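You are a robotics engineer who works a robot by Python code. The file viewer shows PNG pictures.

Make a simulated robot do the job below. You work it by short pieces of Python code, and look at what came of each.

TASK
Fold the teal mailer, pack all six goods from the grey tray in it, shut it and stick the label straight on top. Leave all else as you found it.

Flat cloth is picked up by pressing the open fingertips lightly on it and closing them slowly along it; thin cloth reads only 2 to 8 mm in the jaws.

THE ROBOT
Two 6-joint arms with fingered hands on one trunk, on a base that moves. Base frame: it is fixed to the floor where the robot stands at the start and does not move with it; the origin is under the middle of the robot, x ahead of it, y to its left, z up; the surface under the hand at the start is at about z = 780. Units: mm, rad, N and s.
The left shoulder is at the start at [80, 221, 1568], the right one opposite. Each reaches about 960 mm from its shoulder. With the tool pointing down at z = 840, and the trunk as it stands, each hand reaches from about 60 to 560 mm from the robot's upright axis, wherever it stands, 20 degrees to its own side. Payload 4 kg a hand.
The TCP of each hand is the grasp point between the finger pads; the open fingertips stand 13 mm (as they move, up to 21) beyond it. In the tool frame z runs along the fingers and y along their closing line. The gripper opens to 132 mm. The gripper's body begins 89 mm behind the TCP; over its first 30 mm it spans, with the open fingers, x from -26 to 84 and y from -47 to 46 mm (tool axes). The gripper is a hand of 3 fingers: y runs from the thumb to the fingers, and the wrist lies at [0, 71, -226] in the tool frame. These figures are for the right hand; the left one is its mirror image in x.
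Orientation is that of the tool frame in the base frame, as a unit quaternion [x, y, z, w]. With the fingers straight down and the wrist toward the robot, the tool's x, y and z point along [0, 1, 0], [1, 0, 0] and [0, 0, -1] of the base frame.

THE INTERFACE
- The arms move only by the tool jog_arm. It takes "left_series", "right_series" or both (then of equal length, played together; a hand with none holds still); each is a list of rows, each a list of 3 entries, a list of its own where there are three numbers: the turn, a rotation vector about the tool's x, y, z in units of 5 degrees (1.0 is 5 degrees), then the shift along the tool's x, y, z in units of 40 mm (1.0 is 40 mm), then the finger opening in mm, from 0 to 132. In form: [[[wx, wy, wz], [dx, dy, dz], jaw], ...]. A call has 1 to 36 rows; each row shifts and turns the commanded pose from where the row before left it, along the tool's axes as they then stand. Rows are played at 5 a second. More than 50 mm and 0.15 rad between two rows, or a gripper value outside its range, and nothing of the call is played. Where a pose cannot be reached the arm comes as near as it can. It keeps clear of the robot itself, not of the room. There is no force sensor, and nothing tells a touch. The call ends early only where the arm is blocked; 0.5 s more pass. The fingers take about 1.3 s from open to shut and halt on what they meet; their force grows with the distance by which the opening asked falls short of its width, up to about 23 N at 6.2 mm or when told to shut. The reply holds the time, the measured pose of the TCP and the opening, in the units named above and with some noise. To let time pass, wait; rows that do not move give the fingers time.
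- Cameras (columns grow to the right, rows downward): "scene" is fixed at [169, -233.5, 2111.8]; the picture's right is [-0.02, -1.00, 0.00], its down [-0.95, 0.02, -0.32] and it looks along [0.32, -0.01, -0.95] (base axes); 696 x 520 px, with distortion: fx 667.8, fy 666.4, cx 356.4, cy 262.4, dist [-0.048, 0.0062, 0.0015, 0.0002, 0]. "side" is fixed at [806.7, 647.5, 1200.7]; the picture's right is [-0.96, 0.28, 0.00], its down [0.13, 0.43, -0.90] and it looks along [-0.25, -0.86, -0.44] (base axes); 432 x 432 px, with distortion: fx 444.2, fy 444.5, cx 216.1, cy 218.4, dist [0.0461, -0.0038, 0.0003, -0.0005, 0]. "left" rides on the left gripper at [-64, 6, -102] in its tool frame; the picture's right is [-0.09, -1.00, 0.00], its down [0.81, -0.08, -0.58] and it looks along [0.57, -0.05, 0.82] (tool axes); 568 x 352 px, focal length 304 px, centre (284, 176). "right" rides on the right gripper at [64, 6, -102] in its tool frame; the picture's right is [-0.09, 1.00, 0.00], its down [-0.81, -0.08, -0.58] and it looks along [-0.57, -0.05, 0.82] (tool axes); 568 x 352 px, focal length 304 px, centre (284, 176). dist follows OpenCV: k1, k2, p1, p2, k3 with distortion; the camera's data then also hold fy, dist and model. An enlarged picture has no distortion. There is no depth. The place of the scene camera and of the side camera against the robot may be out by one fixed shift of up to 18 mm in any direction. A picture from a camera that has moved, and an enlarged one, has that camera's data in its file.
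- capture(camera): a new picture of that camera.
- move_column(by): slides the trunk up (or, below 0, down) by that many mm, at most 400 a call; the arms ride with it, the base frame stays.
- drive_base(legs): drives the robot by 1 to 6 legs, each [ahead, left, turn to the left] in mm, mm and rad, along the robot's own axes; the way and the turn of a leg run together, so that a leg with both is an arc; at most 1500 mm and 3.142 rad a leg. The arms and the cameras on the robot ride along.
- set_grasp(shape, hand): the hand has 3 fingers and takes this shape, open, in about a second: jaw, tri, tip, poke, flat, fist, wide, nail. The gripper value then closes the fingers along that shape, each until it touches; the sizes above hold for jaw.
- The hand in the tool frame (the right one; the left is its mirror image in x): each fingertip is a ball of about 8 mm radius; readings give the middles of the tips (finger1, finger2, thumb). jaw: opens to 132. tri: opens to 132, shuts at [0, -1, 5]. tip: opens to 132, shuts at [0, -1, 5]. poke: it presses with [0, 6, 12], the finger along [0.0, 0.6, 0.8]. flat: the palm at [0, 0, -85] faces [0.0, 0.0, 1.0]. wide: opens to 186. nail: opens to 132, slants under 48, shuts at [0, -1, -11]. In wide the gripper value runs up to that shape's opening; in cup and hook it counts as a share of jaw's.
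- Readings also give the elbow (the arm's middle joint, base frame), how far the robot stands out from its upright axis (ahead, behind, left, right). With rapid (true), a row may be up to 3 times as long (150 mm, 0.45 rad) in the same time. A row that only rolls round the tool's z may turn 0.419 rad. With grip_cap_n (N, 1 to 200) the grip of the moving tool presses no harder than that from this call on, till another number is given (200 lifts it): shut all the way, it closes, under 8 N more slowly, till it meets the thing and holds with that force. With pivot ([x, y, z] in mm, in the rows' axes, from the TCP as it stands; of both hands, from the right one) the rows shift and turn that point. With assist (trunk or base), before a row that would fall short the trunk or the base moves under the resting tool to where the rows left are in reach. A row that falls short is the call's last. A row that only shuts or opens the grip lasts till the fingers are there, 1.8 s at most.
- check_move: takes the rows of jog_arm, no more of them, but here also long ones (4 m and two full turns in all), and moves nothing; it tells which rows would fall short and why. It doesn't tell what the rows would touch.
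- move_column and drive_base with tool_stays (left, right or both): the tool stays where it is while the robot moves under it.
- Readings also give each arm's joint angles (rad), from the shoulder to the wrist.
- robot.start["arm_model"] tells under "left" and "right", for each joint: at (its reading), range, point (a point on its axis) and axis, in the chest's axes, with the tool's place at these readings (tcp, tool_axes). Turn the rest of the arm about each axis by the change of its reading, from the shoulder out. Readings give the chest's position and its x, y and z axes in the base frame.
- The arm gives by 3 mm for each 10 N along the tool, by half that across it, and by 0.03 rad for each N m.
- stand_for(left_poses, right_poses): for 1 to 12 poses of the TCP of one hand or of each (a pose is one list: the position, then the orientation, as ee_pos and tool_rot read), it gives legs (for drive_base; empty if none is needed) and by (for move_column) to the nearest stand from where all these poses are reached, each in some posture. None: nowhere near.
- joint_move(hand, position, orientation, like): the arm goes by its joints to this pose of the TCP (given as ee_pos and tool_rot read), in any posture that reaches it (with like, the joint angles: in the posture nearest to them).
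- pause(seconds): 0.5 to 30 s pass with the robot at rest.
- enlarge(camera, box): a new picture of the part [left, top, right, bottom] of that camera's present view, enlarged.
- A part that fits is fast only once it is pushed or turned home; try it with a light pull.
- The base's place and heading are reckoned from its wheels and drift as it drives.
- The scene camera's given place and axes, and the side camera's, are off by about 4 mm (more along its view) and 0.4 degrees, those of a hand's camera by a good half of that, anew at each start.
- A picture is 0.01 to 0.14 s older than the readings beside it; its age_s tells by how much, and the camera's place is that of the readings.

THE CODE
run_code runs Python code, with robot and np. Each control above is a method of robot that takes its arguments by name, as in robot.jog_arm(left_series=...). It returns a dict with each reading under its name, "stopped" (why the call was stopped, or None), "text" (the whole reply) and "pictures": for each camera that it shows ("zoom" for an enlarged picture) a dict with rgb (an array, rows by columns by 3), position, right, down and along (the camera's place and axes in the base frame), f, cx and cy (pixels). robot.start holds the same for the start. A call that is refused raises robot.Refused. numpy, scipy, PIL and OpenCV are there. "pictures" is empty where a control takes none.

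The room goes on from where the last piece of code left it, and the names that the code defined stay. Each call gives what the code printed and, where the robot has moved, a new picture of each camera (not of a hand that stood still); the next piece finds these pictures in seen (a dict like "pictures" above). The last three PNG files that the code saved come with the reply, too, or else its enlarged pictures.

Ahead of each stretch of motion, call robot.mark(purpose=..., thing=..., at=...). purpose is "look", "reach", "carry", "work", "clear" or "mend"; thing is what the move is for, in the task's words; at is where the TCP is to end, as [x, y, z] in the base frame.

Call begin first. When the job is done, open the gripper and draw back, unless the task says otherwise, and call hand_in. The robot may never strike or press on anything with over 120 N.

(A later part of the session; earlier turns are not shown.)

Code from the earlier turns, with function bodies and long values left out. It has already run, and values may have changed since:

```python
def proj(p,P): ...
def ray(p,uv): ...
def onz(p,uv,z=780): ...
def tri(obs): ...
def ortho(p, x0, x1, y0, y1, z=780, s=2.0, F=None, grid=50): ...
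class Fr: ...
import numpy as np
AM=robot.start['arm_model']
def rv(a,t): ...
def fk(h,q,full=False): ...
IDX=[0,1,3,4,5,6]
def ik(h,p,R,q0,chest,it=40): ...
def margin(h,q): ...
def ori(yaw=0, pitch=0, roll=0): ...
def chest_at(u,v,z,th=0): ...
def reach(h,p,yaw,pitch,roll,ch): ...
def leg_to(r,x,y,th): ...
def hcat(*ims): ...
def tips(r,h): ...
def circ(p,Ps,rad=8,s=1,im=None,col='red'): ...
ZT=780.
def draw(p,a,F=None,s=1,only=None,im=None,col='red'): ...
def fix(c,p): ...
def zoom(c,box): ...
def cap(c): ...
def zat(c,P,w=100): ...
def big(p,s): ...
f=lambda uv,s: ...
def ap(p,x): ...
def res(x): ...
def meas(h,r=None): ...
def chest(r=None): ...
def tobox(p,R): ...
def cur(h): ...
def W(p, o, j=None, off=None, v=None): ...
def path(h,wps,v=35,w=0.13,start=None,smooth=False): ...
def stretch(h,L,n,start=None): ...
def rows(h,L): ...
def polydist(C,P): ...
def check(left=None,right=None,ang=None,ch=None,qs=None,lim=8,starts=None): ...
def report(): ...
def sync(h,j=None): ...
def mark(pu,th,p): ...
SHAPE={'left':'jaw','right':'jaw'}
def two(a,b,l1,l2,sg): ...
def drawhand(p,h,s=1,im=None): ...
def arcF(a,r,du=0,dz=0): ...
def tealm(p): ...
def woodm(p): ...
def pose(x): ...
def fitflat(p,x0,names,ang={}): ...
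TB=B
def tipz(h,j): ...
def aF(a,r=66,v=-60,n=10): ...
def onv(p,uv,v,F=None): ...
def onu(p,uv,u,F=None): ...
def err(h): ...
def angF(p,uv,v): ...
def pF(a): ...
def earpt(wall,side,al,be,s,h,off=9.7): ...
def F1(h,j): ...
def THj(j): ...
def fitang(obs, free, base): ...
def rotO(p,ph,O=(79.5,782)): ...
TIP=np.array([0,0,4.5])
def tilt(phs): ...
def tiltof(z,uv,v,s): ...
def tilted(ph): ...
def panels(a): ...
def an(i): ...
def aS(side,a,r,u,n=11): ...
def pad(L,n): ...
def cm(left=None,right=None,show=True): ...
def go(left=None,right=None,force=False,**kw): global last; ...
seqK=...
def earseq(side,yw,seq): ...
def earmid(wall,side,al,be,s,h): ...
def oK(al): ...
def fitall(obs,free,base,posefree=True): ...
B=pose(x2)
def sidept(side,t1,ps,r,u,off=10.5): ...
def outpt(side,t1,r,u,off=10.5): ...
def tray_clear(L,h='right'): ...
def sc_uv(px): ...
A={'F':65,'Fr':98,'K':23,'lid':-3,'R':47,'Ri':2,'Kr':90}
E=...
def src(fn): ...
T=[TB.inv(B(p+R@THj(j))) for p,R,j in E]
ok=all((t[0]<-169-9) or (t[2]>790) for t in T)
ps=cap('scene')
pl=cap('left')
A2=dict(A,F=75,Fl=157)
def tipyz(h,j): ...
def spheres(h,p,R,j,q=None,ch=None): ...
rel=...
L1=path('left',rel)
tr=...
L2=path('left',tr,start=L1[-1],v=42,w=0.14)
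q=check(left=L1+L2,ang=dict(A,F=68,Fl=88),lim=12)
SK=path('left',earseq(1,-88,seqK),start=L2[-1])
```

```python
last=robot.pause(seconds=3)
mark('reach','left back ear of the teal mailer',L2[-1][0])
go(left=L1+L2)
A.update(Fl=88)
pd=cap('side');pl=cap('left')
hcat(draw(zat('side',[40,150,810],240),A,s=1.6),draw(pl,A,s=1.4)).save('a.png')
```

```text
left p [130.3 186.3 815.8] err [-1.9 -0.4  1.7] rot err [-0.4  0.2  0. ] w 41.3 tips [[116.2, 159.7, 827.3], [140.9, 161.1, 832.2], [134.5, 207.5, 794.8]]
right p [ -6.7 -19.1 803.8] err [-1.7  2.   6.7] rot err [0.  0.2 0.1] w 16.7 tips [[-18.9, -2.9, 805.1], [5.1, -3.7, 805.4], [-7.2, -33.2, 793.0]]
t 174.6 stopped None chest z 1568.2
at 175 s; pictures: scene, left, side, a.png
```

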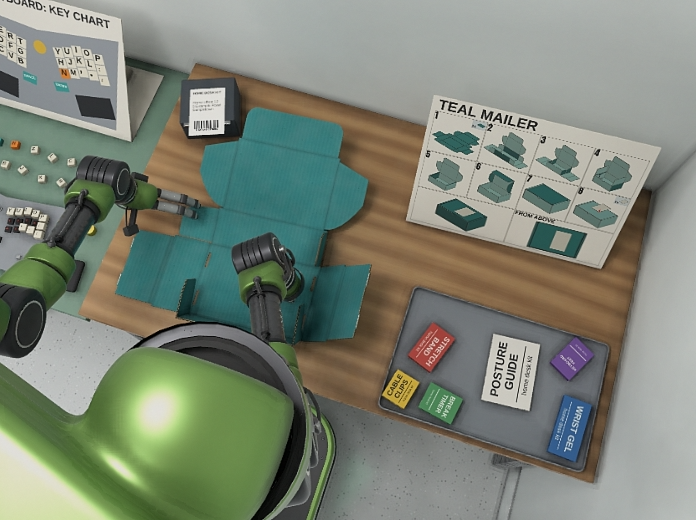

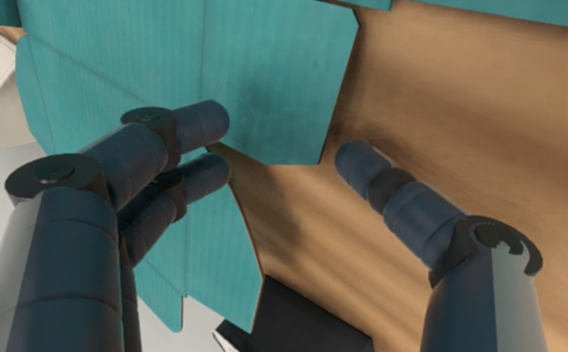

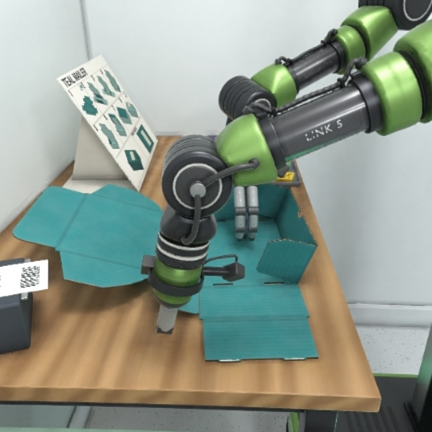

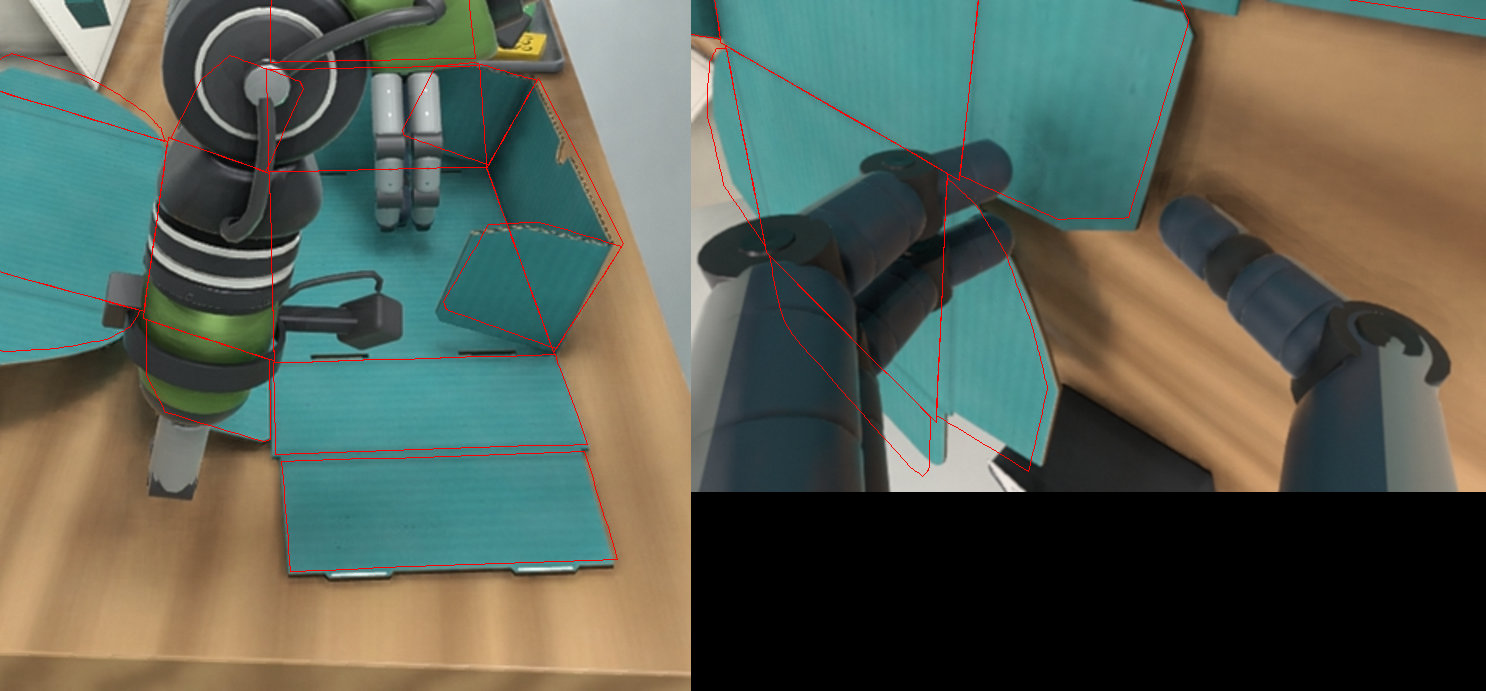

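```python
zs=zat('scene',[20,60,790],230);zd=zat('side',[0,170,790],200)
print(fitflat(zs,[0,0,0],['L','Li']),fitflat(zd,[0,0,0],['L','Li']))
obs=[(pl,f((1138-691,230),1.4),'Kl',3),(pl,f((1060-691,230),1.4),'Kl',4),(pl,f((1194-691,33),1.4),'Kl',2),(pl,f((1060-691,385),1.4),'Dl',4),(pl,f((1040-691,467),1.4),'Dl',5)]
fitall(obs,['K','lid','Kl'],A)
hcat(draw(zs,A,s=1.3),draw(zd,A,s=1.6)).save('a.png')
```

```text
(array([-2.58,  6.14, -1.  ]), np.float64(-0.22890475907905958)) (array([-2.2 ,  4.04, -0.87]), np.float64(-0.2401734858439989))
[-1.38  5.87 -0.91] {'K': 20.4, 'lid': -2.0, 'Kl': 3.5} res [-1.5  0.1  1.3 -0.8  0.3 -0.  -0.2  1.3  0.1 -0.6]
at 175 s; pictures: a.png
```

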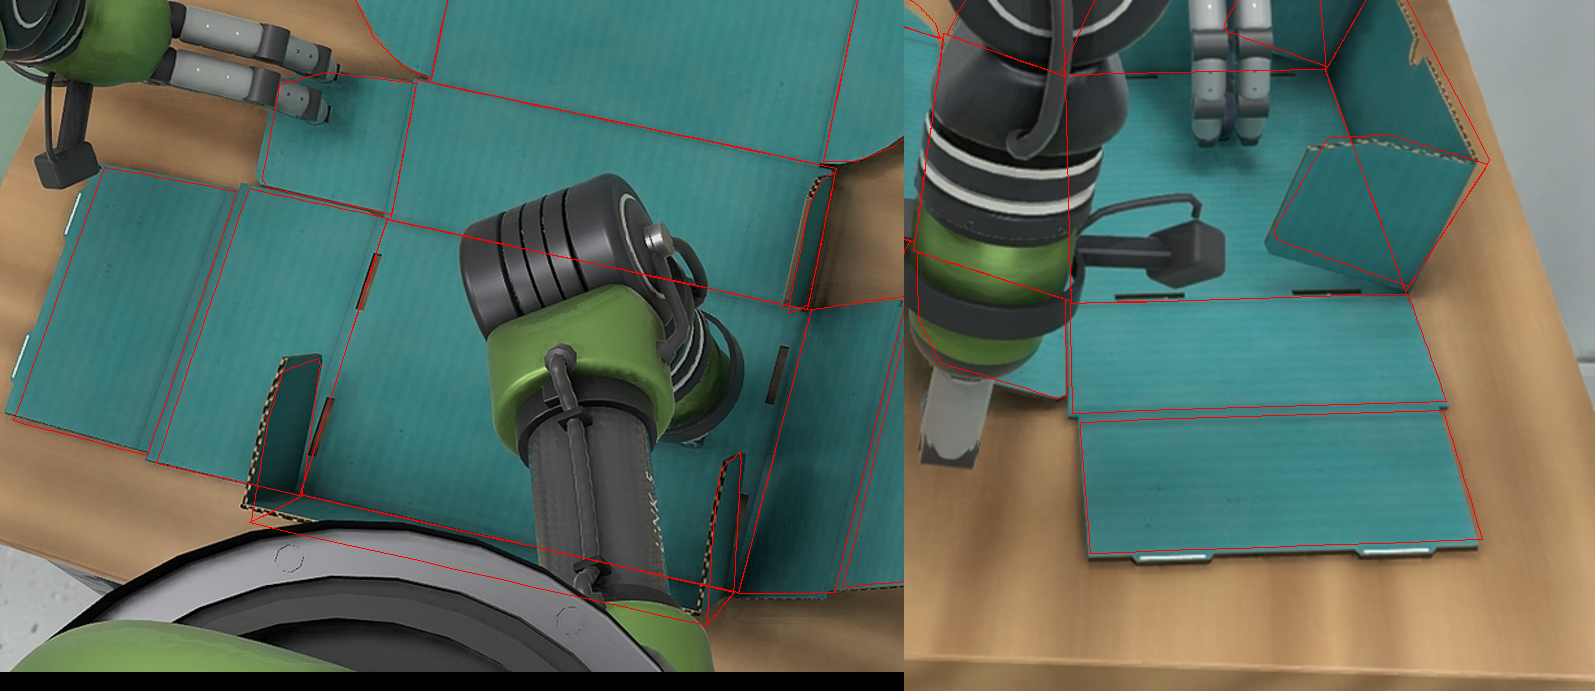

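```python
B=pose([-1.8,4.8,-0.9]);A.update(K=20.4,lid=-2,Kl=3.5,F=69,Fl=84)
seqL=[(2,21,66,57,12.5,38,12,42),(14,24,63,56,10.5,36,13,40),(30,27,62,52,10.5,34,14,36),(47,27,62,46,10.5,31,15,32),(64,25,62,40,10.5,29,15,28),(81,22,62,36,10.5,27,15,24),(98,18,62,34,10.5,25,14,20),(114,15,61,34,10.5,23,13,18),(128,13,60,34,10.5,22,11,16),(140,12,60,34,11,22,10,16),(150,11,60,34,11.5,22,9,16),(156,10,60,34,11.5,22,9,16)]
SK=path('left',[W([137,198,791],(-88,38,12),42,THj(42))]+earseq(1,-88,seqL))
for p,R,j in SK: print((p+R@THj(j)).round(1),(p+R@F1('left',j)).round(1))
check(left=SK,ang=dict(A,K=12,Kl=150),lim=4);cm(left=SK)
```

```text
[137. 198. 791.] [119.5 150.3 823.3]
[136.4 183.9 792.9] [118.9 136.1 825.2]
[128.6 181.2 809.4] [111.2 133.8 838.6]
[115.9 176.4 825.1] [ 98.8 131.3 850.2]
[103.2 167.5 836.9] [ 86.7 124.3 857.3]
[ 94.1 154.1 845.2] [ 78.5 113.7 862.4]
[ 90.6 137.6 850.7] [ 75.7 100.  864.8]
[ 92.4 119.3 852.3] [ 78.4  84.8 863.7]
[ 96.8 102.3 848.8] [ 83.4  69.2 858.5]
[100.5  88.8 842. ] [ 87.7  57.4 851. ]
[103.   78.6 835. ] [ 90.3  47.2 844.2]
[105.3  71.3 827.7] [ 92.7  39.9 837.1]
[106.9  67.4 822.3] [ 94.4  35.9 831.7]
rows 13 margins {'left': (np.float64(0.66), 'j6', 9), 'right': (np.float64(0.69), 'j6', 0)} max dq {'left': np.float64(0.13), 'right': np.float64(0.05)}
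   left/thtip/table (2.1, 0); hands ((34.1), 'wrist', 'wrist', 12); left/thtip/Kl (-5.2, 12)
check_move: every row is in reach
at 175 s; pictures: scene, side
```

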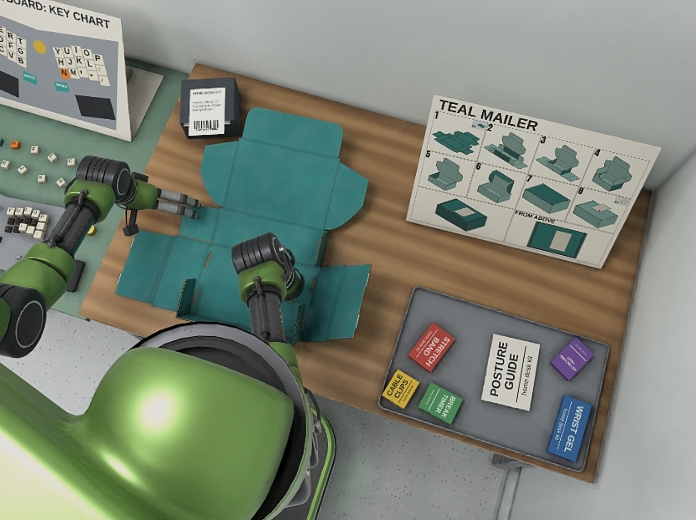

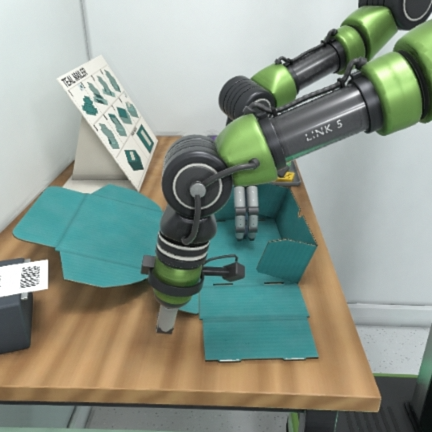

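```python
seqL2=seqL[:1]+[(2,21,63,57,12.5,38,12,42)]+seqL[1:]+[(163,9,60,34,11.5,22,9,16)]
SK=path('left',[W([137,198,791],(-88,38,12),42,THj(42))]+earseq(1,-88,seqL2))
mark('work','left back ear of the teal mailer',SK[-1][0])
go(left=SK)
pl=cap('left');A2=dict(A,K=10,Kl=160)
hcat(draw(zat('side',[80,100,810],200),A2,s=1.6),draw(pl,A2,s=1.4)).save('a.png')
```

```text
left p [105.1  49.2 826.5] err [-2.4 -0.   1. ] rot err [-0.2 -0.2  0.2] w 16.4 tips [[94.2, 32.1, 825.3], [117.8, 32.6, 829.4], [105.7, 63.5, 815.8]]
right p [ -4.4 -24.2 803.8] err [-1.6  1.7  6.7] rot err [0.  0.2 0.1] w 15.6 tips [[-16.9, -8.3, 805.1], [7.2, -8.6, 805.4], [-4.7, -38.4, 793.0]]
t 178.2 stopped None chest z 1568.2
at 178 s; pictures: scene, left, side, a.png
```

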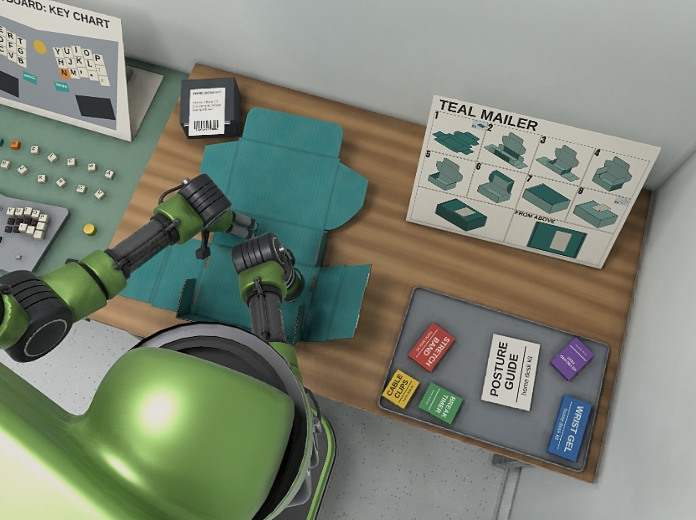

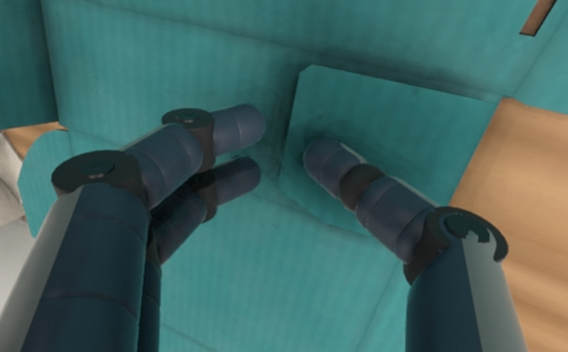

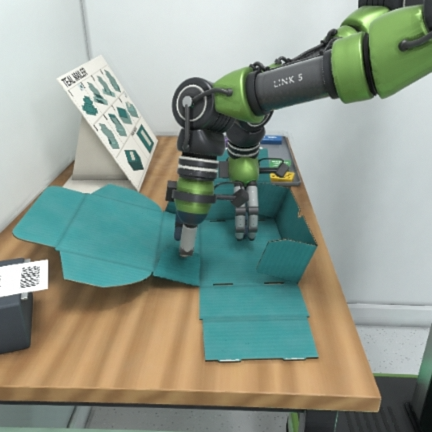

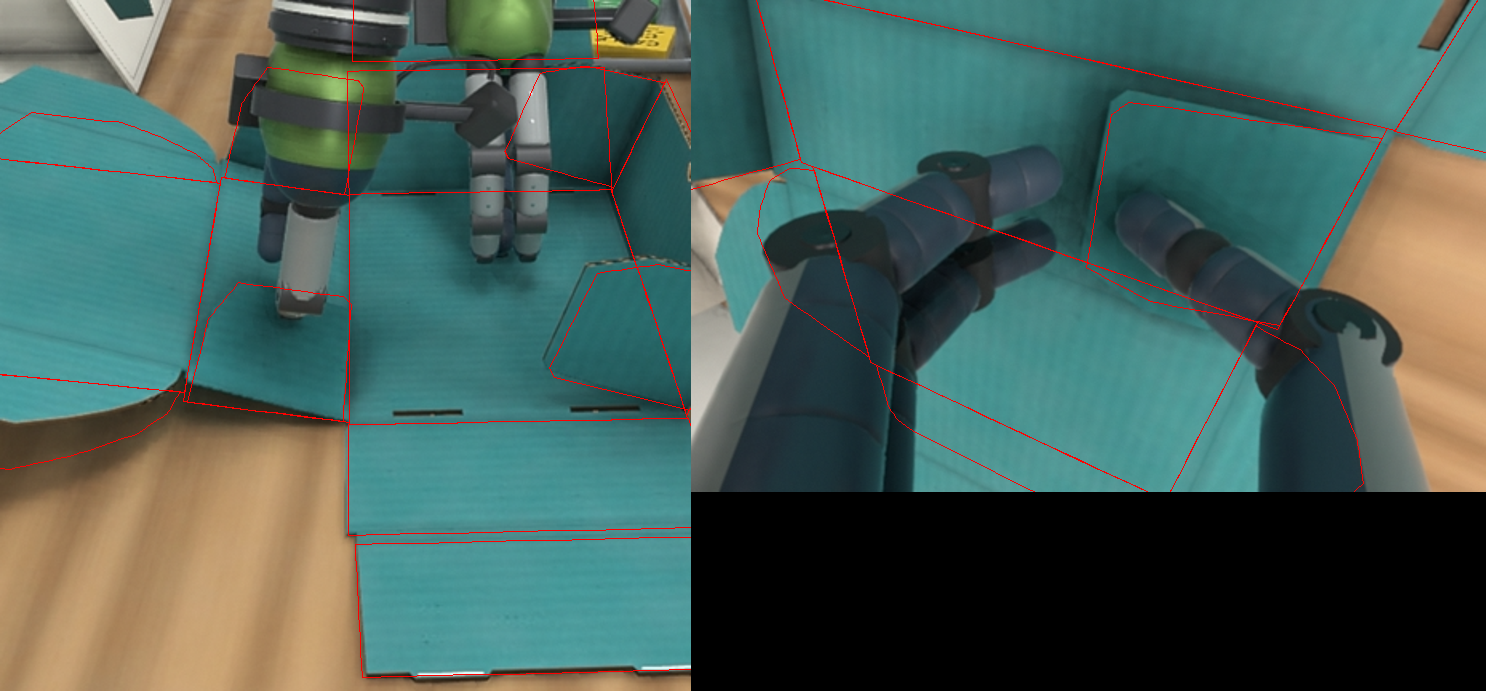

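```python
ch=chest();qL=np.array(last['left_joint angles']);qR=np.array(last['right_joint angles'])
print(np.round(AM['left']['range'],2).tolist(),qL.round(2))
def oZ(az,el,spin):
    # tool z heads toward azimuth az (deg, box frame; -90 = toward -v), el deg below horizontal; spin 0: tool y horizontal = left of z heading ; spin>0 turns y downward
    a=np.radians(az);e=np.radians(el);z=np.array([np.cos(a)*np.cos(e),np.sin(a)*np.cos(e),-np.sin(e)]);y=np.array([-np.sin(a),np.cos(a),0.]);x=np.cross(y,z)
    s=np.radians(spin);y2=y*np.cos(s)+x*np.sin(s);return np.array([np.cross(y2,z),y2,z]).T
print(oZ(-90,35,0).round(2),ori(0,0,-55).round(2),oZ(-90,35,90).round(2))
def scan(h,poses,q0):
    q=q0.copy()
    for p,R,tag in poses:
        q,e=ik(h,B(p),B.R@R,q,ch,it=100);m=margin(h,q);print(tag,'e %.3f'%e,'min margin %.2f j%d'%(m.min(),IDX[m.argmin()]+1),q.round(2))
    return q
scan('left',[([0,100,830],oZ(-90,40,s),s) for s in range(-90,-271,-20)],qL)
scan('left',[([0,100,830],oZ(-90,40,s),s) for s in range(-90,91,20)],qL)
```

```text
[[-1.87, 1.87], [-1.15, 2.16], [0.0, 0.0], [0.03, 2.57], [-2.86, 2.86], [-2.01, 2.01], [-3.0, 3.0]] [-0.41  0.1   0.    1.17 -0.36 -1.3  -0.93]
[[-0.    1.    0.  ]
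 [ 0.57  0.   -0.82]
 [-0.82  0.   -0.57]] [[ 0.    1.    0.  ]
 [ 0.57  0.   -0.82]
 [-0.82  0.   -0.57]] [[-1.    0.    0.  ]
 [-0.    0.57 -0.82]
 [-0.   -0.82 -0.57]]
-90 e 0.000 min margin 0.82 j6 [ 0.   -0.15  0.    1.34  0.19 -1.18 -1.57]
-110 e 0.000 min margin 0.94 j2 [ 0.   -0.21  0.    1.38  0.23 -0.95 -1.87]
-130 e 0.000 min margin 0.72 j7 [ 0.03 -0.25  0.    1.38  0.4  -0.72 -2.28]
-150 e 0.000 min margin 0.08 j7 [ 0.08 -0.27  0.    1.35  0.78 -0.59 -2.92]
-170 e 0.708 min margin 0.00 j7 [ 0.22 -0.22  0.    1.24  1.24 -0.69 -3.  ]
-190 e 1.357 min margin 0.00 j7 [ 0.4  -0.02  0.    0.9   1.48 -0.98 -3.  ]
-210 e 1.968 min margin 0.00 j4 [ 0.48  0.5   0.    0.03  1.65 -1.25 -3.  ]
-230 e 2.183 min margin 0.00 j4 [ 0.41  0.71  0.    0.03  1.6  -1.45 -3.  ]
-250 e 2.400 min margin 0.00 j4 [ 0.32  0.81  0.    0.03  1.54 -1.56 -3.  ]
-270 e 2.617 min margin 0.00 j4 [ 0.23  0.88  0.    0.03  1.48 -1.64 -3.  ]
-90 e 0.000 min margin 0.82 j6 [ 0.   -0.15  0.    1.34  0.19 -1.18 -1.57]
-70 e 0.000 min margin 0.61 j6 [ 0.01 -0.09  0.    1.26  0.21 -1.4  -1.33]
-50 e 0.000 min margin 0.43 j6 [ 0.04 -0.01  0.    1.15  0.28 -1.58 -1.1 ]
-30 e 0.000 min margin 0.29 j6 [ 0.08  0.06  0.    1.02  0.39 -1.72 -0.87]
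-10 e 0.000 min margin 0.19 j6 [ 0.12  0.13  0.    0.86  0.52 -1.81 -0.64]
10 e 0.000 min margin 0.14 j6 [ 0.17  0.2   0.    0.7   0.67 -1.86 -0.41]
30 e 0.000 min margin 0.13 j6 [ 0.21  0.25  0.    0.53  0.83 -1.87 -0.18]
50 e 0.000 min margin 0.16 j6 [ 0.25  0.29  0.    0.4   1.01 -1.85  0.06]
70 e 0.000 min margin 0.19 j6 [ 0.29  0.26  0.    0.41  1.2  -1.82  0.35]
90 e 0.000 min margin 0.28 j6 [ 0.32  0.16  0.    0.55  1.38 -1.73  0.7 ]
at 178 s; pictures: none, as the robot has not moved
```

```python
obs=[(pl,f((1128-691,91),1.4),'Kl',1),(pl,f((1110-691,100),1.4),'Kl',2),(pl,f((1081-691,255),1.4),'Kl',3),(pl,f((1398-691,143),1.4),'Kl',0)]
zd=zat('side',[150,100,810],200)
x,A3=fitall(obs,['K','Kl'],dict(A,K=18,Kl=165),posefree=False)
hcat(draw(zd,dict(A3,K=19),s=1.6),draw(pl,A3,s=1.4)).save('a.png')
def wallpt(wall,al,h,v,off):
    # point off mm outside the wall's mid-plane
    sg=-1 if wall=='F' else 1;a=np.radians(al);d=np.array([sg*np.cos(a),0,np.sin(a)]);n=np.array([-sg*np.sin(a),0,np.cos(a)])
    return np.array([sg*79.5,v,782])+d*h-n*off
def FM(h,j): ty,tz=tipyz(h,j);return np.array([0,ty,tz])
def TH(h,j): ty,tz=tipyz(h,j);return np.array([0,-ty-1,tz-.5])
def clear(h,p,R,j,ang,only=None):
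    S,nm=spheres(h,p,R,j);o={}
    for pn,P in panels(ang).items():
        if only and pn not in only: continue
        d=polydist(S[:,:3],P)-S[:,3]-1.5;k=d.argmin();o[pn]=(d[k],nm[k])
    d=S[:,2]-S[:,3]-ZT;k=d.argmin();o['table']=(d[k],nm[k]);return o
from scipy.optimize import differential_evolution
for K in (19,30):
    ang=dict(A,K=K,Kl=92)
    def obj(x,pr=False):
        az,el,s,j,hh,off=x;R=oZ(az,el,s);p=wallpt('K',K,hh,109,off)-R@FM('left',j)
        c=clear('left',p,R,j,ang,('K','Kl','lid','Dl','L','Li','Fl'))
        q,e=ik('left',B(p),B.R@R,np.array([0.25,0.29,0.,0.4,1.01,-1.85,0.06]),ch,it=15);m=margin('left',q).min()
        if pr: print(K,x.round(1),{k:(round(v[0],1),v[1]) for k,v in c.items() if v[0]<20},'margin',round(m,2),q.round(2))
        return -min(min(v[0] for k,v in c.items() if k!='Kl'),c['Kl'][0]+2)+50*max(0,0.18-m)+1000*e
    r=differential_evolution(obj,[(-120,-60),(15,60),(30,100),(60,130),(45,70),(9,20)],maxiter=18,popsize=8,seed=1,polish=False);obj(r.x,True)
```

```text
[-0.  0.  0.] {'K': 15.7, 'Kl': 167.5} res [ 0.4 -0.7  0.8  0.1  0.7  0.6 -4.2 -0.7]
19 [-64.7  50.1  59.2  63.6  62.2  13.4] {'K': (np.float64(-2.4), 'f1d'), 'Kl': (np.float64(-2.4), 'f1d'), 'lid': (np.float64(1.5), 'f1d'), 'Dl': (np.float64(-1.3), 'f1d'), 'table': (np.float64(-2.4), 'f2tip')} margin 0.21 [ 0.13  0.42  0.    0.25  1.45 -1.36  0.34]
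30 [-66.7  50.   54.1  61.6  57.1  19.4] {'K': (np.float64(1.3), 'f2d'), 'Kl': (np.float64(1.3), 'f2d'), 'lid': (np.float64(8.4), 'f1d'), 'Dl': (np.float64(1.1), 'f1m'), 'table': (np.float64(1.2), 'f2tip')} margin 0.31 [ 0.13  0.38  0.    0.35  1.36 -1.42  0.34]
at 178 s; pictures: a.png
```

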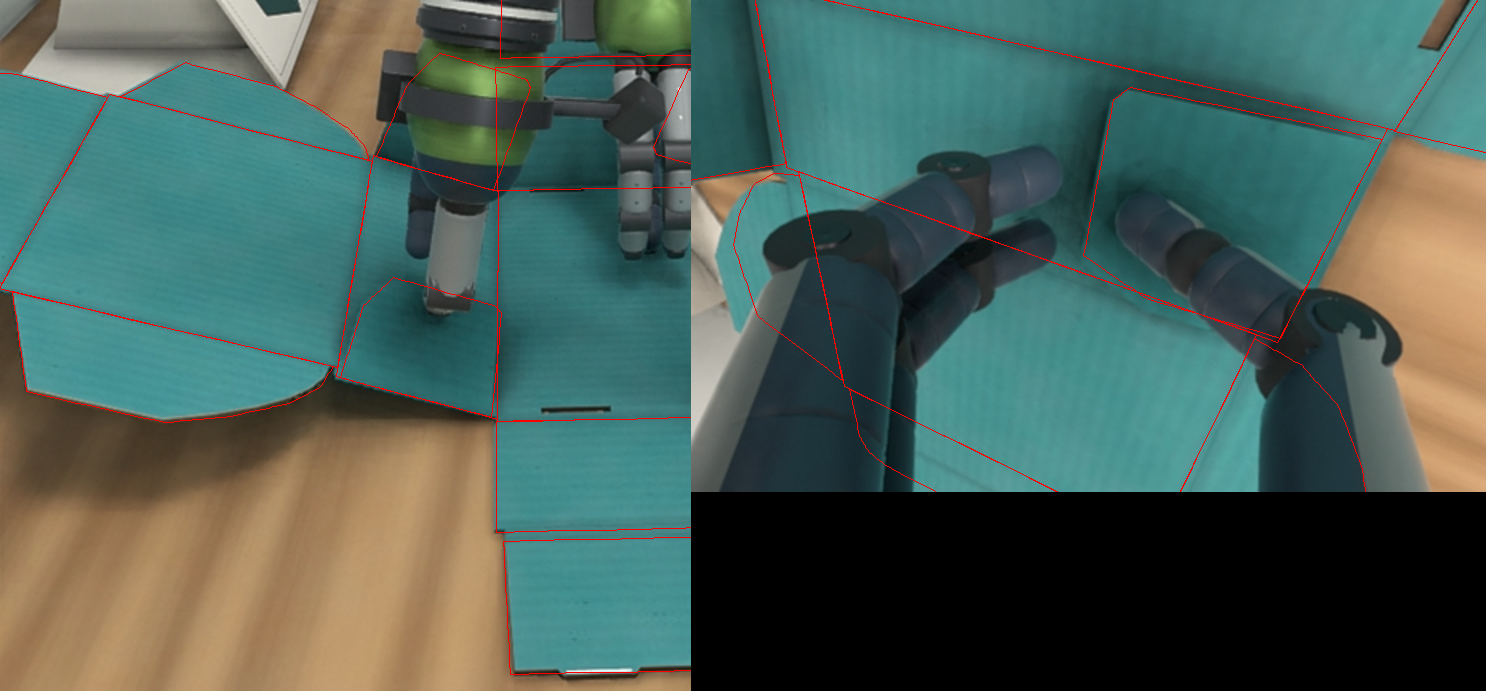

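```python
A.update(K=19,Kl=95,lid=-2)
relK=earseq(1,-88,[(150,18,60,36,11,22,6,16),(132,19,60,38,10.5,22,3,18),(114,19,60,41,10.5,21,-1,22),(99,19,58,44,10.5,19,-5,27),(90,19,52,47,13,14,-9,32)])
ps_,ph_=42,48
pin=[W(earmid('K',1,19,92,ps_,ph_),(-90,8,-12),24,TIP)]
L1=path('left',relK+pin);L1+=[(L1[-1][0],L1[-1][1],0.)]
q=check(left=L1,ang=A,lim=6);cm(left=L1)
def oKl(al): return (-90,np.interp(al,[19,86],[8,7]),np.interp(al,[19,86],[-12,22]))
als=[25,33,42,51,60,68,75,81,85]
UP=path('left',[W(earmid('K',1,a,90,ps_,ph_),oKl(a),0,TIP) for a in als],start=L1[-1])
q=check(left=UP,qs=q,ang=lambda i:dict(A,K=als[min(i,len(als)-1)],Kl=90),lim=10);print(len(UP));cm(left=L1+UP)
# right roll
def rollpose(side,t1,psi,r,u,th=None,pitch=None,j=None,off=9.5,h='right'):
    Fp=sidept(side,t1,psi,r,u,off)
    if th is not None:
        Tp=outpt(side,t1,th[0],u,th[1]);d=Fp-Tp;j=max(np.linalg.norm(d)-17,0);pitch=np.degrees(np.arctan2(d[2],-side*d[1]))
    return W(Fp,(-side*90,pitch,0),j,FM(h,j))
RS=[(47,2,66,None,68,44),(58,4,65,None,68,52),(70,6,64,None,67,62),(82,8,63,None,66,74),(90,16,62,None,65,86),(90,32,60,(42,30),None,None),(90,48,59,(43,20),None,None),(90,64,58,(44,13),None,None),(90,80,57,(45,11),None,None),(90,96,56,(45,10.5),None,None),(90,112,55,(44,10),None,None),(90,128,55,(41,10),None,None),(90,144,55,(36,10),None,None),(90,158,55,(31,10),None,None),(90,170,55,(27,10),None,None),(90,180,55,(24.5,10),None,None)]
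RW=[rollpose(-1,t,ps,r,0,th,pt,j) for t,ps,r,th,pt,j in RS]
for w,s in zip(RW,RS):
    c=clear('right',w[0],w[1],w[2],dict(A,K=86,Kl=90,R=s[0],Ri=s[1]));print(s[:2],w[0].round(0),'j',round(w[2]),'pitch',round(np.degrees(np.arcsin(w[1][2,1]))),{k:(round(float(v[0]),1),v[1]) for k,v in c.items() if v[0]<14})
RL=[w[:3] for w in RW];tray_clear(RL)
scan('right',[(w[0],w[1],s[:2]) for w,s in zip(RW,RS)][::3],np.array(last['right_joint angles']))
```

```text
rows 7 margins {'left': (np.float64(0.39), 'j6', 4), 'right': (np.float64(0.69), 'j6', 0)} max dq {'left': np.float64(0.22), 'right': np.float64(0.05)}
   left/thd/Kl (-10.4, 2); left/thp/Kl (2.1, 0); hands ((43.8), 'wrist', 'wrist', 0); left/thtip/Kl (-3.2, 3); left/f1tip/Kl (-3.9, 6); left/f1d/Kl (2.2, 6); left/f2tip/Kl (-2.8, 6); left/f2d/Kl (3.3, 6)
check_move: every row is in reach
rows 9 margins {'left': (np.float64(0.4), 'j6', 1), 'right': (np.float64(0.69), 'j6', 0)} max dq {'left': np.float64(0.14), 'right': 0}
   left/f1tip/Kl (-1.0, 6); left/f1d/Kl (5.7, 0); left/f2tip/Kl (-1.0, 6); left/f2d/Kl (5.7, 0); left/thtip/Kl (-0.6, 0); left/thd/Kl (6.3, 8); hands ((22.1), 'wrist', 'wrist', 6)
9
check_move: every row is in reach
(47, 2) [  -0. -244.  862.] j 44 pitch 68 {'Ri': (-1.0, 'f1d')}
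(58, 4) [  -0. -221.  878.] j 52 pitch 68 {'Ri': (-0.4, 'f1tip')}
(70, 6) [  -0. -193.  888.] j 62 pitch 67 {'Ri': (-0.2, 'f1tip')}
(82, 8) [  -0. -163.  891.] j 74 pitch 66 {'Ri': (-0.0, 'f1tip')}
(90, 16) [  -0. -137.  886.] j 86 pitch 65 {'Ri': (0.2, 'f1tip')}
(90, 32) [  -0. -126.  876.] j 97 pitch 61 {'Ri': (0.4, 'f1tip')}
(90, 48) [  -0. -113.  872.] j 90 pitch 56 {'Kr': (13.6, 'thtip'), 'R': (10.4, 'thtip'), 'Ri': (0.6, 'f1tip')}
(90, 64) [  -0. -104.  867.] j 81 pitch 49 {'Kr': (7.1, 'thtip'), 'R': (3.4, 'thtip'), 'Ri': (0.7, 'f1tip')}
(90, 80) [ -0. -99. 860.] j 74 pitch 40 {'Kr': (5.3, 'thtip'), 'R': (1.3, 'thtip'), 'Ri': (0.8, 'f1tip')}
(90, 96) [ -0. -96. 853.] j 66 pitch 30 {'Kr': (4.8, 'thtip'), 'R': (0.8, 'thtip'), 'Ri': (0.8, 'f1tip')}
(90, 112) [ -0. -96. 844.] j 58 pitch 21 {'Kr': (4.3, 'thtip'), 'R': (0.2, 'thtip'), 'Ri': (0.7, 'f1tip')}
(90, 128) [ -0. -98. 835.] j 49 pitch 13 {'Kr': (4.1, 'thtip'), 'R': (0.1, 'thtip'), 'Ri': (0.6, 'f1tip')}
(90, 144) [  -0. -102.  826.] j 39 pitch 7 {'Kr': (3.9, 'thtip'), 'R': (0.1, 'thtip'), 'Ri': (0.5, 'f1tip')}
(90, 158) [  -0. -107.  819.] j 28 pitch 3 {'Fr': (13.4, 'f1tip'), 'Kr': (3.7, 'thtip'), 'R': (0.0, 'thtip'), 'Ri': (0.3, 'f1tip')}
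(90, 170) [  -0. -112.  814.] j 18 pitch 1 {'Fr': (3.5, 'f1tip'), 'Kr': (3.6, 'thtip'), 'R': (0.0, 'thtip'), 'Ri': (0.1, 'f2tip')}
(90, 180) [  -0. -116.  812.] j 9 pitch 0 {'Fr': (-4.1, 'f1tip'), 'Kr': (3.5, 'thtip'), 'R': (0.0, 'thtip'), 'Ri': (-0.0, 'f2tip')}
lowest over tray 815.4
(47, 2) e 0.000 min margin 0.61 j6 [ 0.57  0.19  0.    0.89  0.39 -1.4  -2.34]
(82, 8) e 0.000 min margin 0.55 j6 [ 0.37 -0.01  0.    1.25  0.41 -1.46 -2.1 ]
(90, 48) e 0.000 min margin 0.66 j6 [ 0.14 -0.09  0.    1.37  0.28 -1.35 -1.85]
(90, 96) e 0.000 min margin 0.62 j6 [-0.21 -0.13  0.    1.48 -0.17 -1.39 -1.4 ]
(90, 144) e 0.000 min margin 0.46 j6 [-0.48 -0.04  0.    1.31 -0.53 -1.54 -1.07]
(90, 180) e 0.000 min margin 0.45 j6 [-0.51  0.01  0.    1.2  -0.62 -1.56 -1.01]
at 178 s; pictures: scene, side
```

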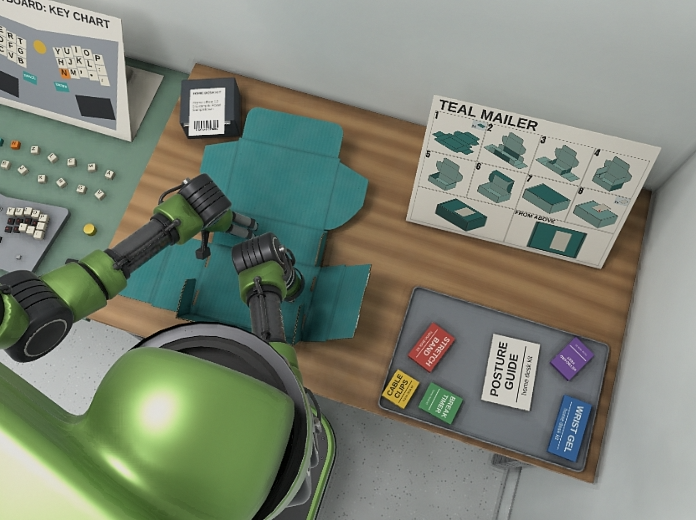

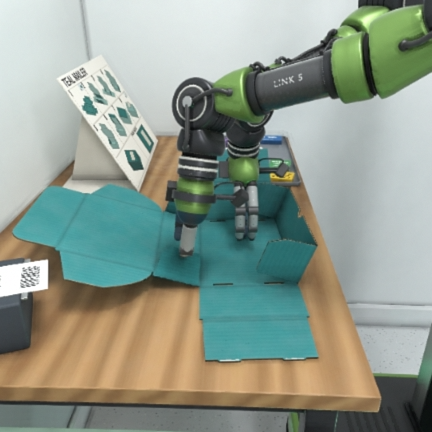

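```python
mark('reach','left back ear of the teal mailer',L1[-1][0])
go(left=L1[:-1])
go(left=L1[-1:],grip_cap_n=14)
pl=cap('left');A2=dict(A,Kl=92)
hcat(draw(zat('side',[80,100,810],200),A2,s=1.6),draw(pl,A2,s=1.4)).save('a.png')
```

```text
left p [109.9 116.1 843.2] err [-2.2 -0.5  1.5] rot err [-0.1 -0.2  0.1] w 25.0 tips [[97.8, 96.2, 844.0], [120.9, 95.6, 838.7], [108.8, 137.0, 836.3]]
right p [ -4.3 -24.2 804. ] err [-1.5  1.8  6.9] rot err [-0.1  0.1  0.1] w 15.8 tips [[-16.7, -8.2, 805.3], [7.3, -8.6, 805.6], [-4.5, -38.3, 793.2]]
t 180.1 stopped None chest z 1568.2
left p [109.4 115.6 843.3] err [-2.7 -1.   1.6] rot err [ 0.  -0.1  0.1] w 0.9 tips [[96.7, 108.1, 842.3], [120.4, 108.8, 837.1], [109.1, 122.6, 838.9]]
right p [ -4.2 -24.3 803.9] err [-1.5  1.7  6.8] rot err [0.  0.2 0.1] w 15.9 tips [[-16.7, -8.3, 805.2], [7.3, -8.7, 805.5], [-4.5, -38.4, 793.1]]
t 181.9 stopped None chest z 1567.5
at 182 s; pictures: scene, left, side, a.png
```

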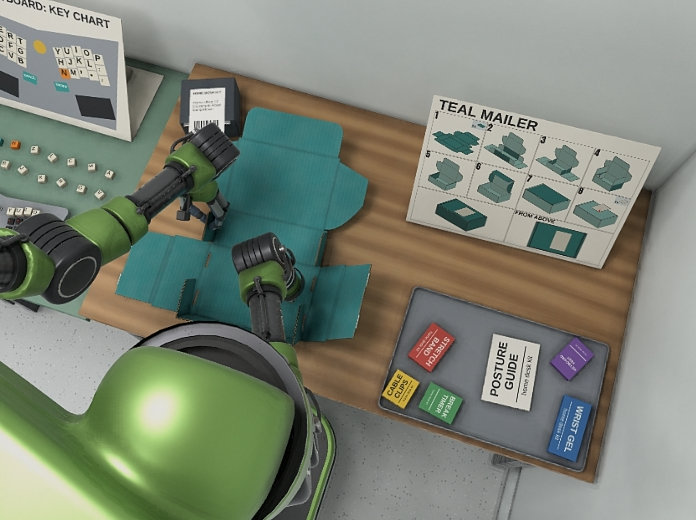

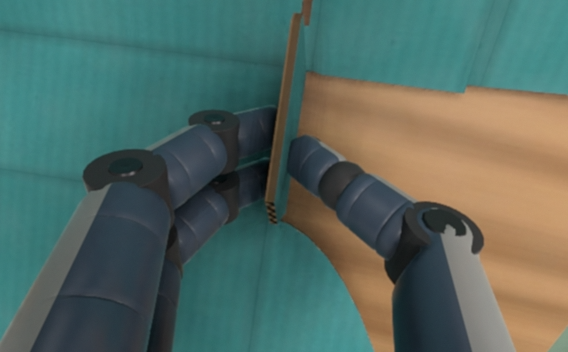

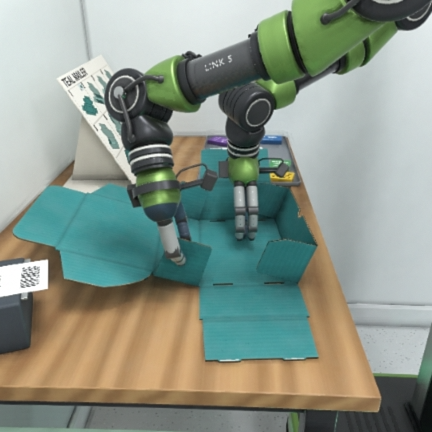

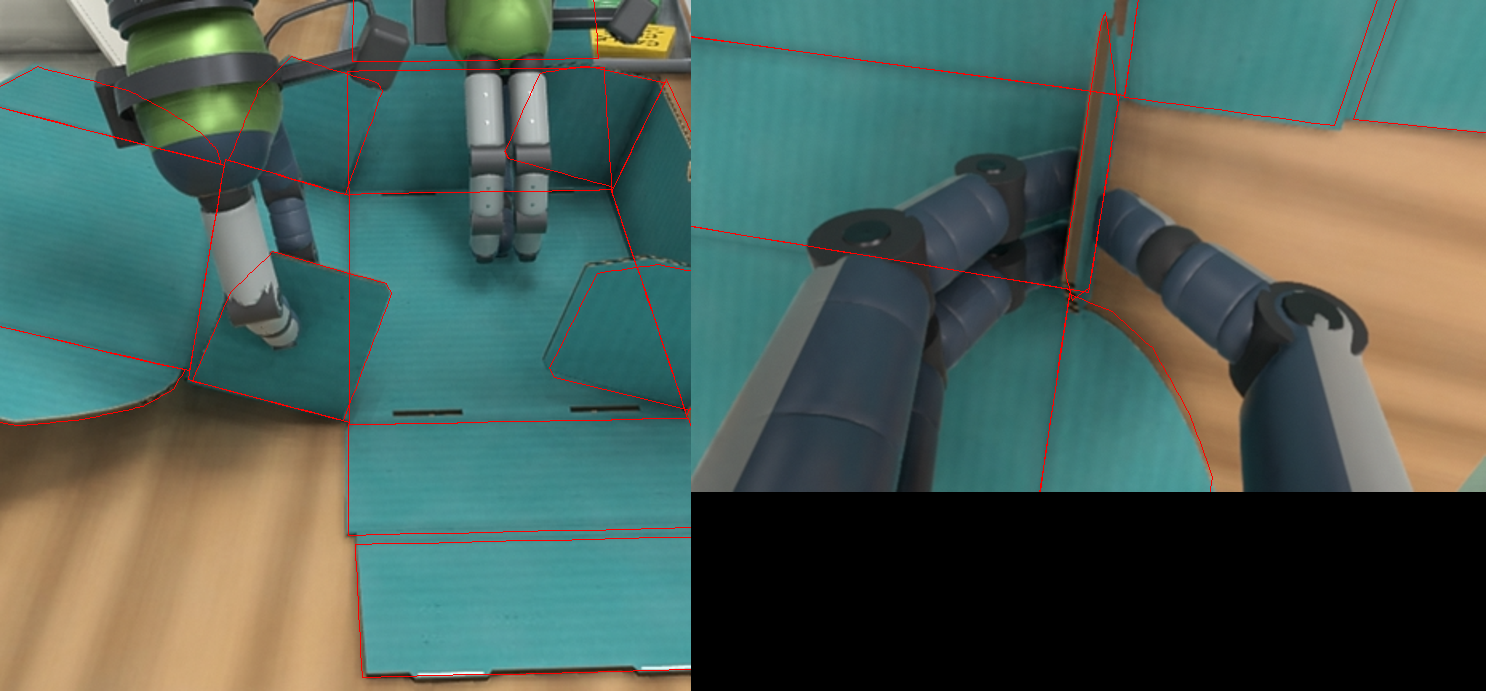

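```python
ps_,ph_=44.6,46.4;eo=np.array([-2.3,-0.5,1.5])
UP=path('left',[W(earmid('K',1,a,91,ps_,ph_)-eo,oKl(a),0,TIP) for a in [23,30,38,47,56,64,72,78,83,86]])
mark('work','back wall of the teal mailer',UP[-1][0])
go(left=UP)
A.update(K=86,Kl=91)
pl=cap('left');pr=cap('right')
hcat(draw(zat('side',[40,60,880],280),A,s=1.6),draw(zat('scene',[20,0,850],260),A,s=1.3)).save('a.png')
hcat(draw(pl,A,s=1.4),draw(pr,A,s=1.4)).save('b.png')
```

```text
left p [ 40.  115.7 837.6] err [ 1.1 -2.1  3.6] rot err [-0.2 -0.6  0. ] w 1.2 tips [[30.1, 108.2, 829.4], [52.2, 109.6, 839.3], [42.2, 122.7, 833.9]]
right p [ -4.5 -24.2 804.3] err [-1.7  1.7  7.2] rot err [0.  0.2 0.2] w 16.0 tips [[-17.0, -8.3, 805.6], [7.0, -8.6, 805.9], [-4.7, -38.4, 793.5]]
t 184.5 stopped None chest z 1567.4
at 185 s; pictures: scene, left, side, a.png, b.png
```

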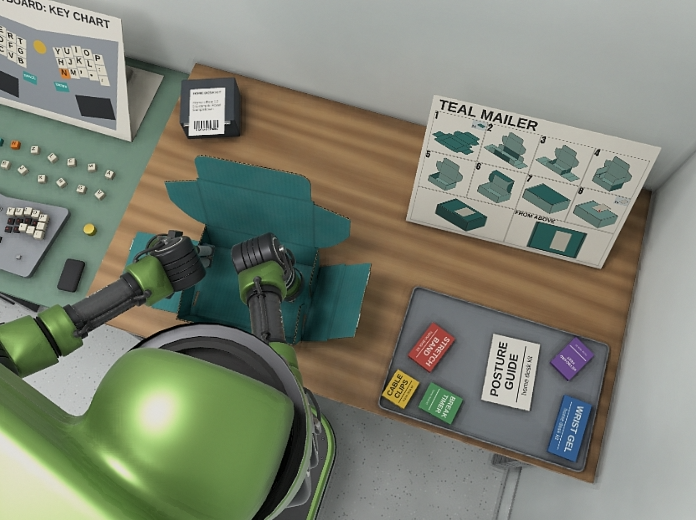

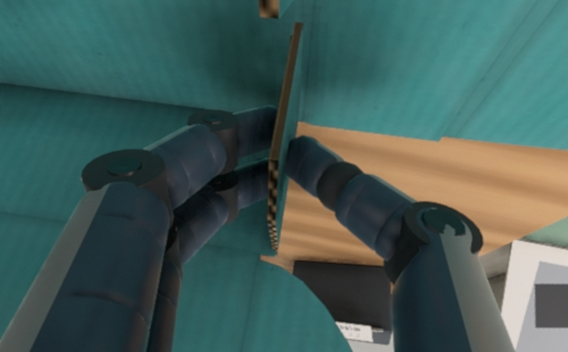

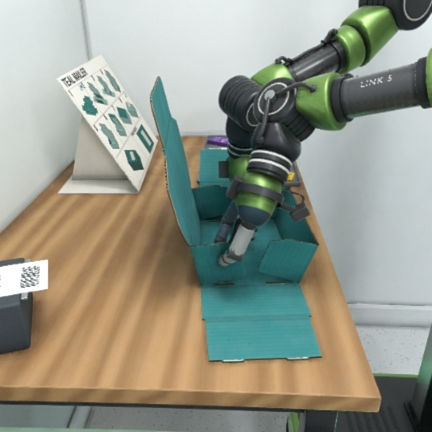

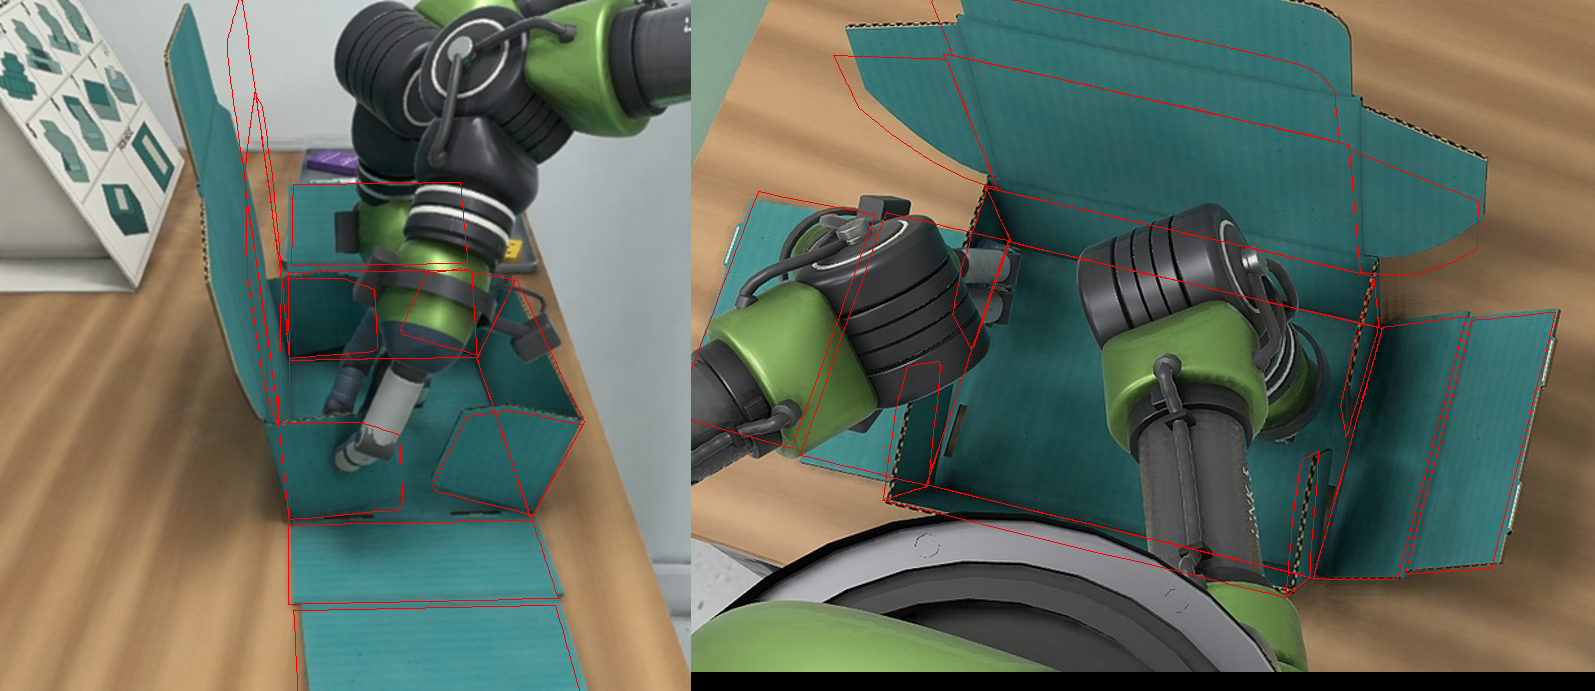

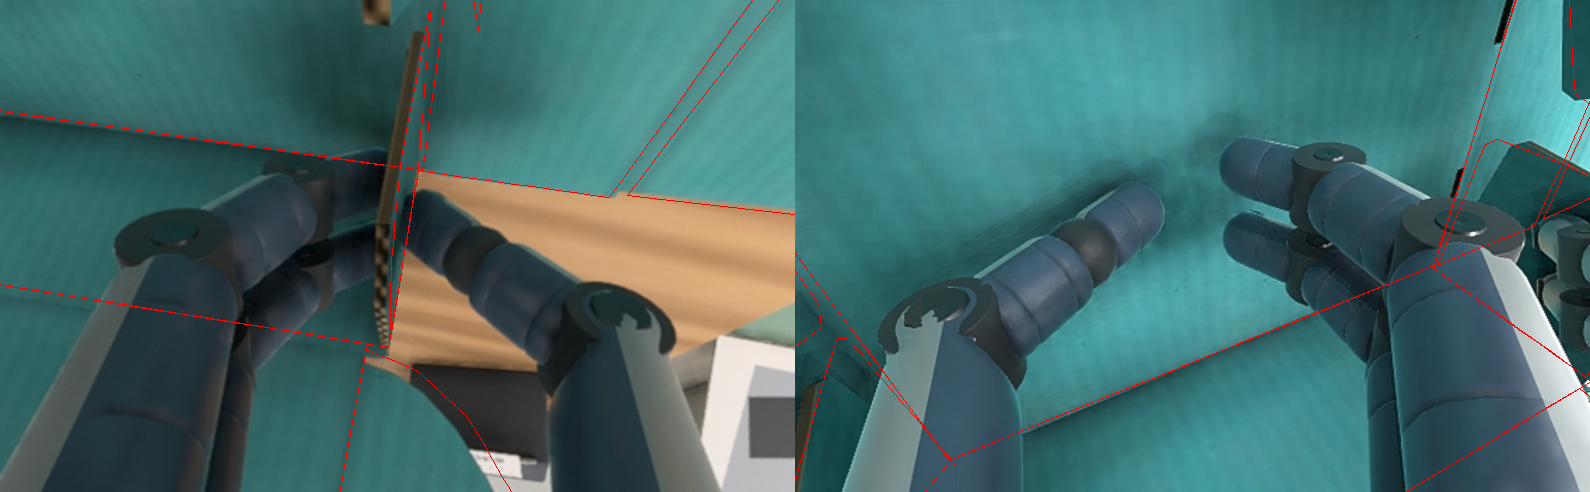

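```python
zd=zat('side',[40,60,880],280);zs=zat('scene',[20,0,850],260);zd2=zat('side',[0,170,790],200)
print(fitflat(zd2,[0,0,0],['L','Li']))
obs=[(zs,f((846-691,27),1.3),'Dl',5),(zs,f((1487-691,158),1.3),'Dr',5),(zs,f((1360-691,96),1.3),'lid',1),(zs,f((957-691,15),1.3),'lid',2),(zs,f((1378-691,259),1.3),'K',1),
(zs,f((1503-691,563),1.3),'Ri',1),(zs,f((1560-691,310),1.3),'Ri',2),(zs,f((885-691,500),1.3),'F',2),(zs,f((1289-691,593),1.3),'F',1),(zd,f((263,421),1.6),'K',2),(zd,f((583,421),1.6),'F',2),(zd,f((200,193),1.6),'Dl',5),(pl,f((421,172),1.4),'base',2),(pl,f((612,197),1.4),'L',2)]
x,A2=fitall(obs,['K','lid','F','R'],A)
F_=pose(x)
hcat(draw(zd2,A2,F=F_,s=1.6),draw(zs,A2,F=F_,s=1.3)).save('a.png')
```

```text
(array([ 0.35, -0.82,  1.13]), np.float64(-0.2815964320690893))
[ 3.71 -1.51  0.38] {'K': 80.8, 'lid': -1.7, 'F': 67.3, 'R': 45.8} res [ 1.2 -1.4  1.5  3.2  1.5  3.9  1.4  0.6  1.2 -0.3 -0.6 -0.6  2.2 -2.4
  0.8 -0.1  0.6  0.9 -0.2 -0.5 -0.5 -0.3  4.8 44.7 -0.5  1.9 -3.1  2.3]
at 185 s; pictures: a.png
```

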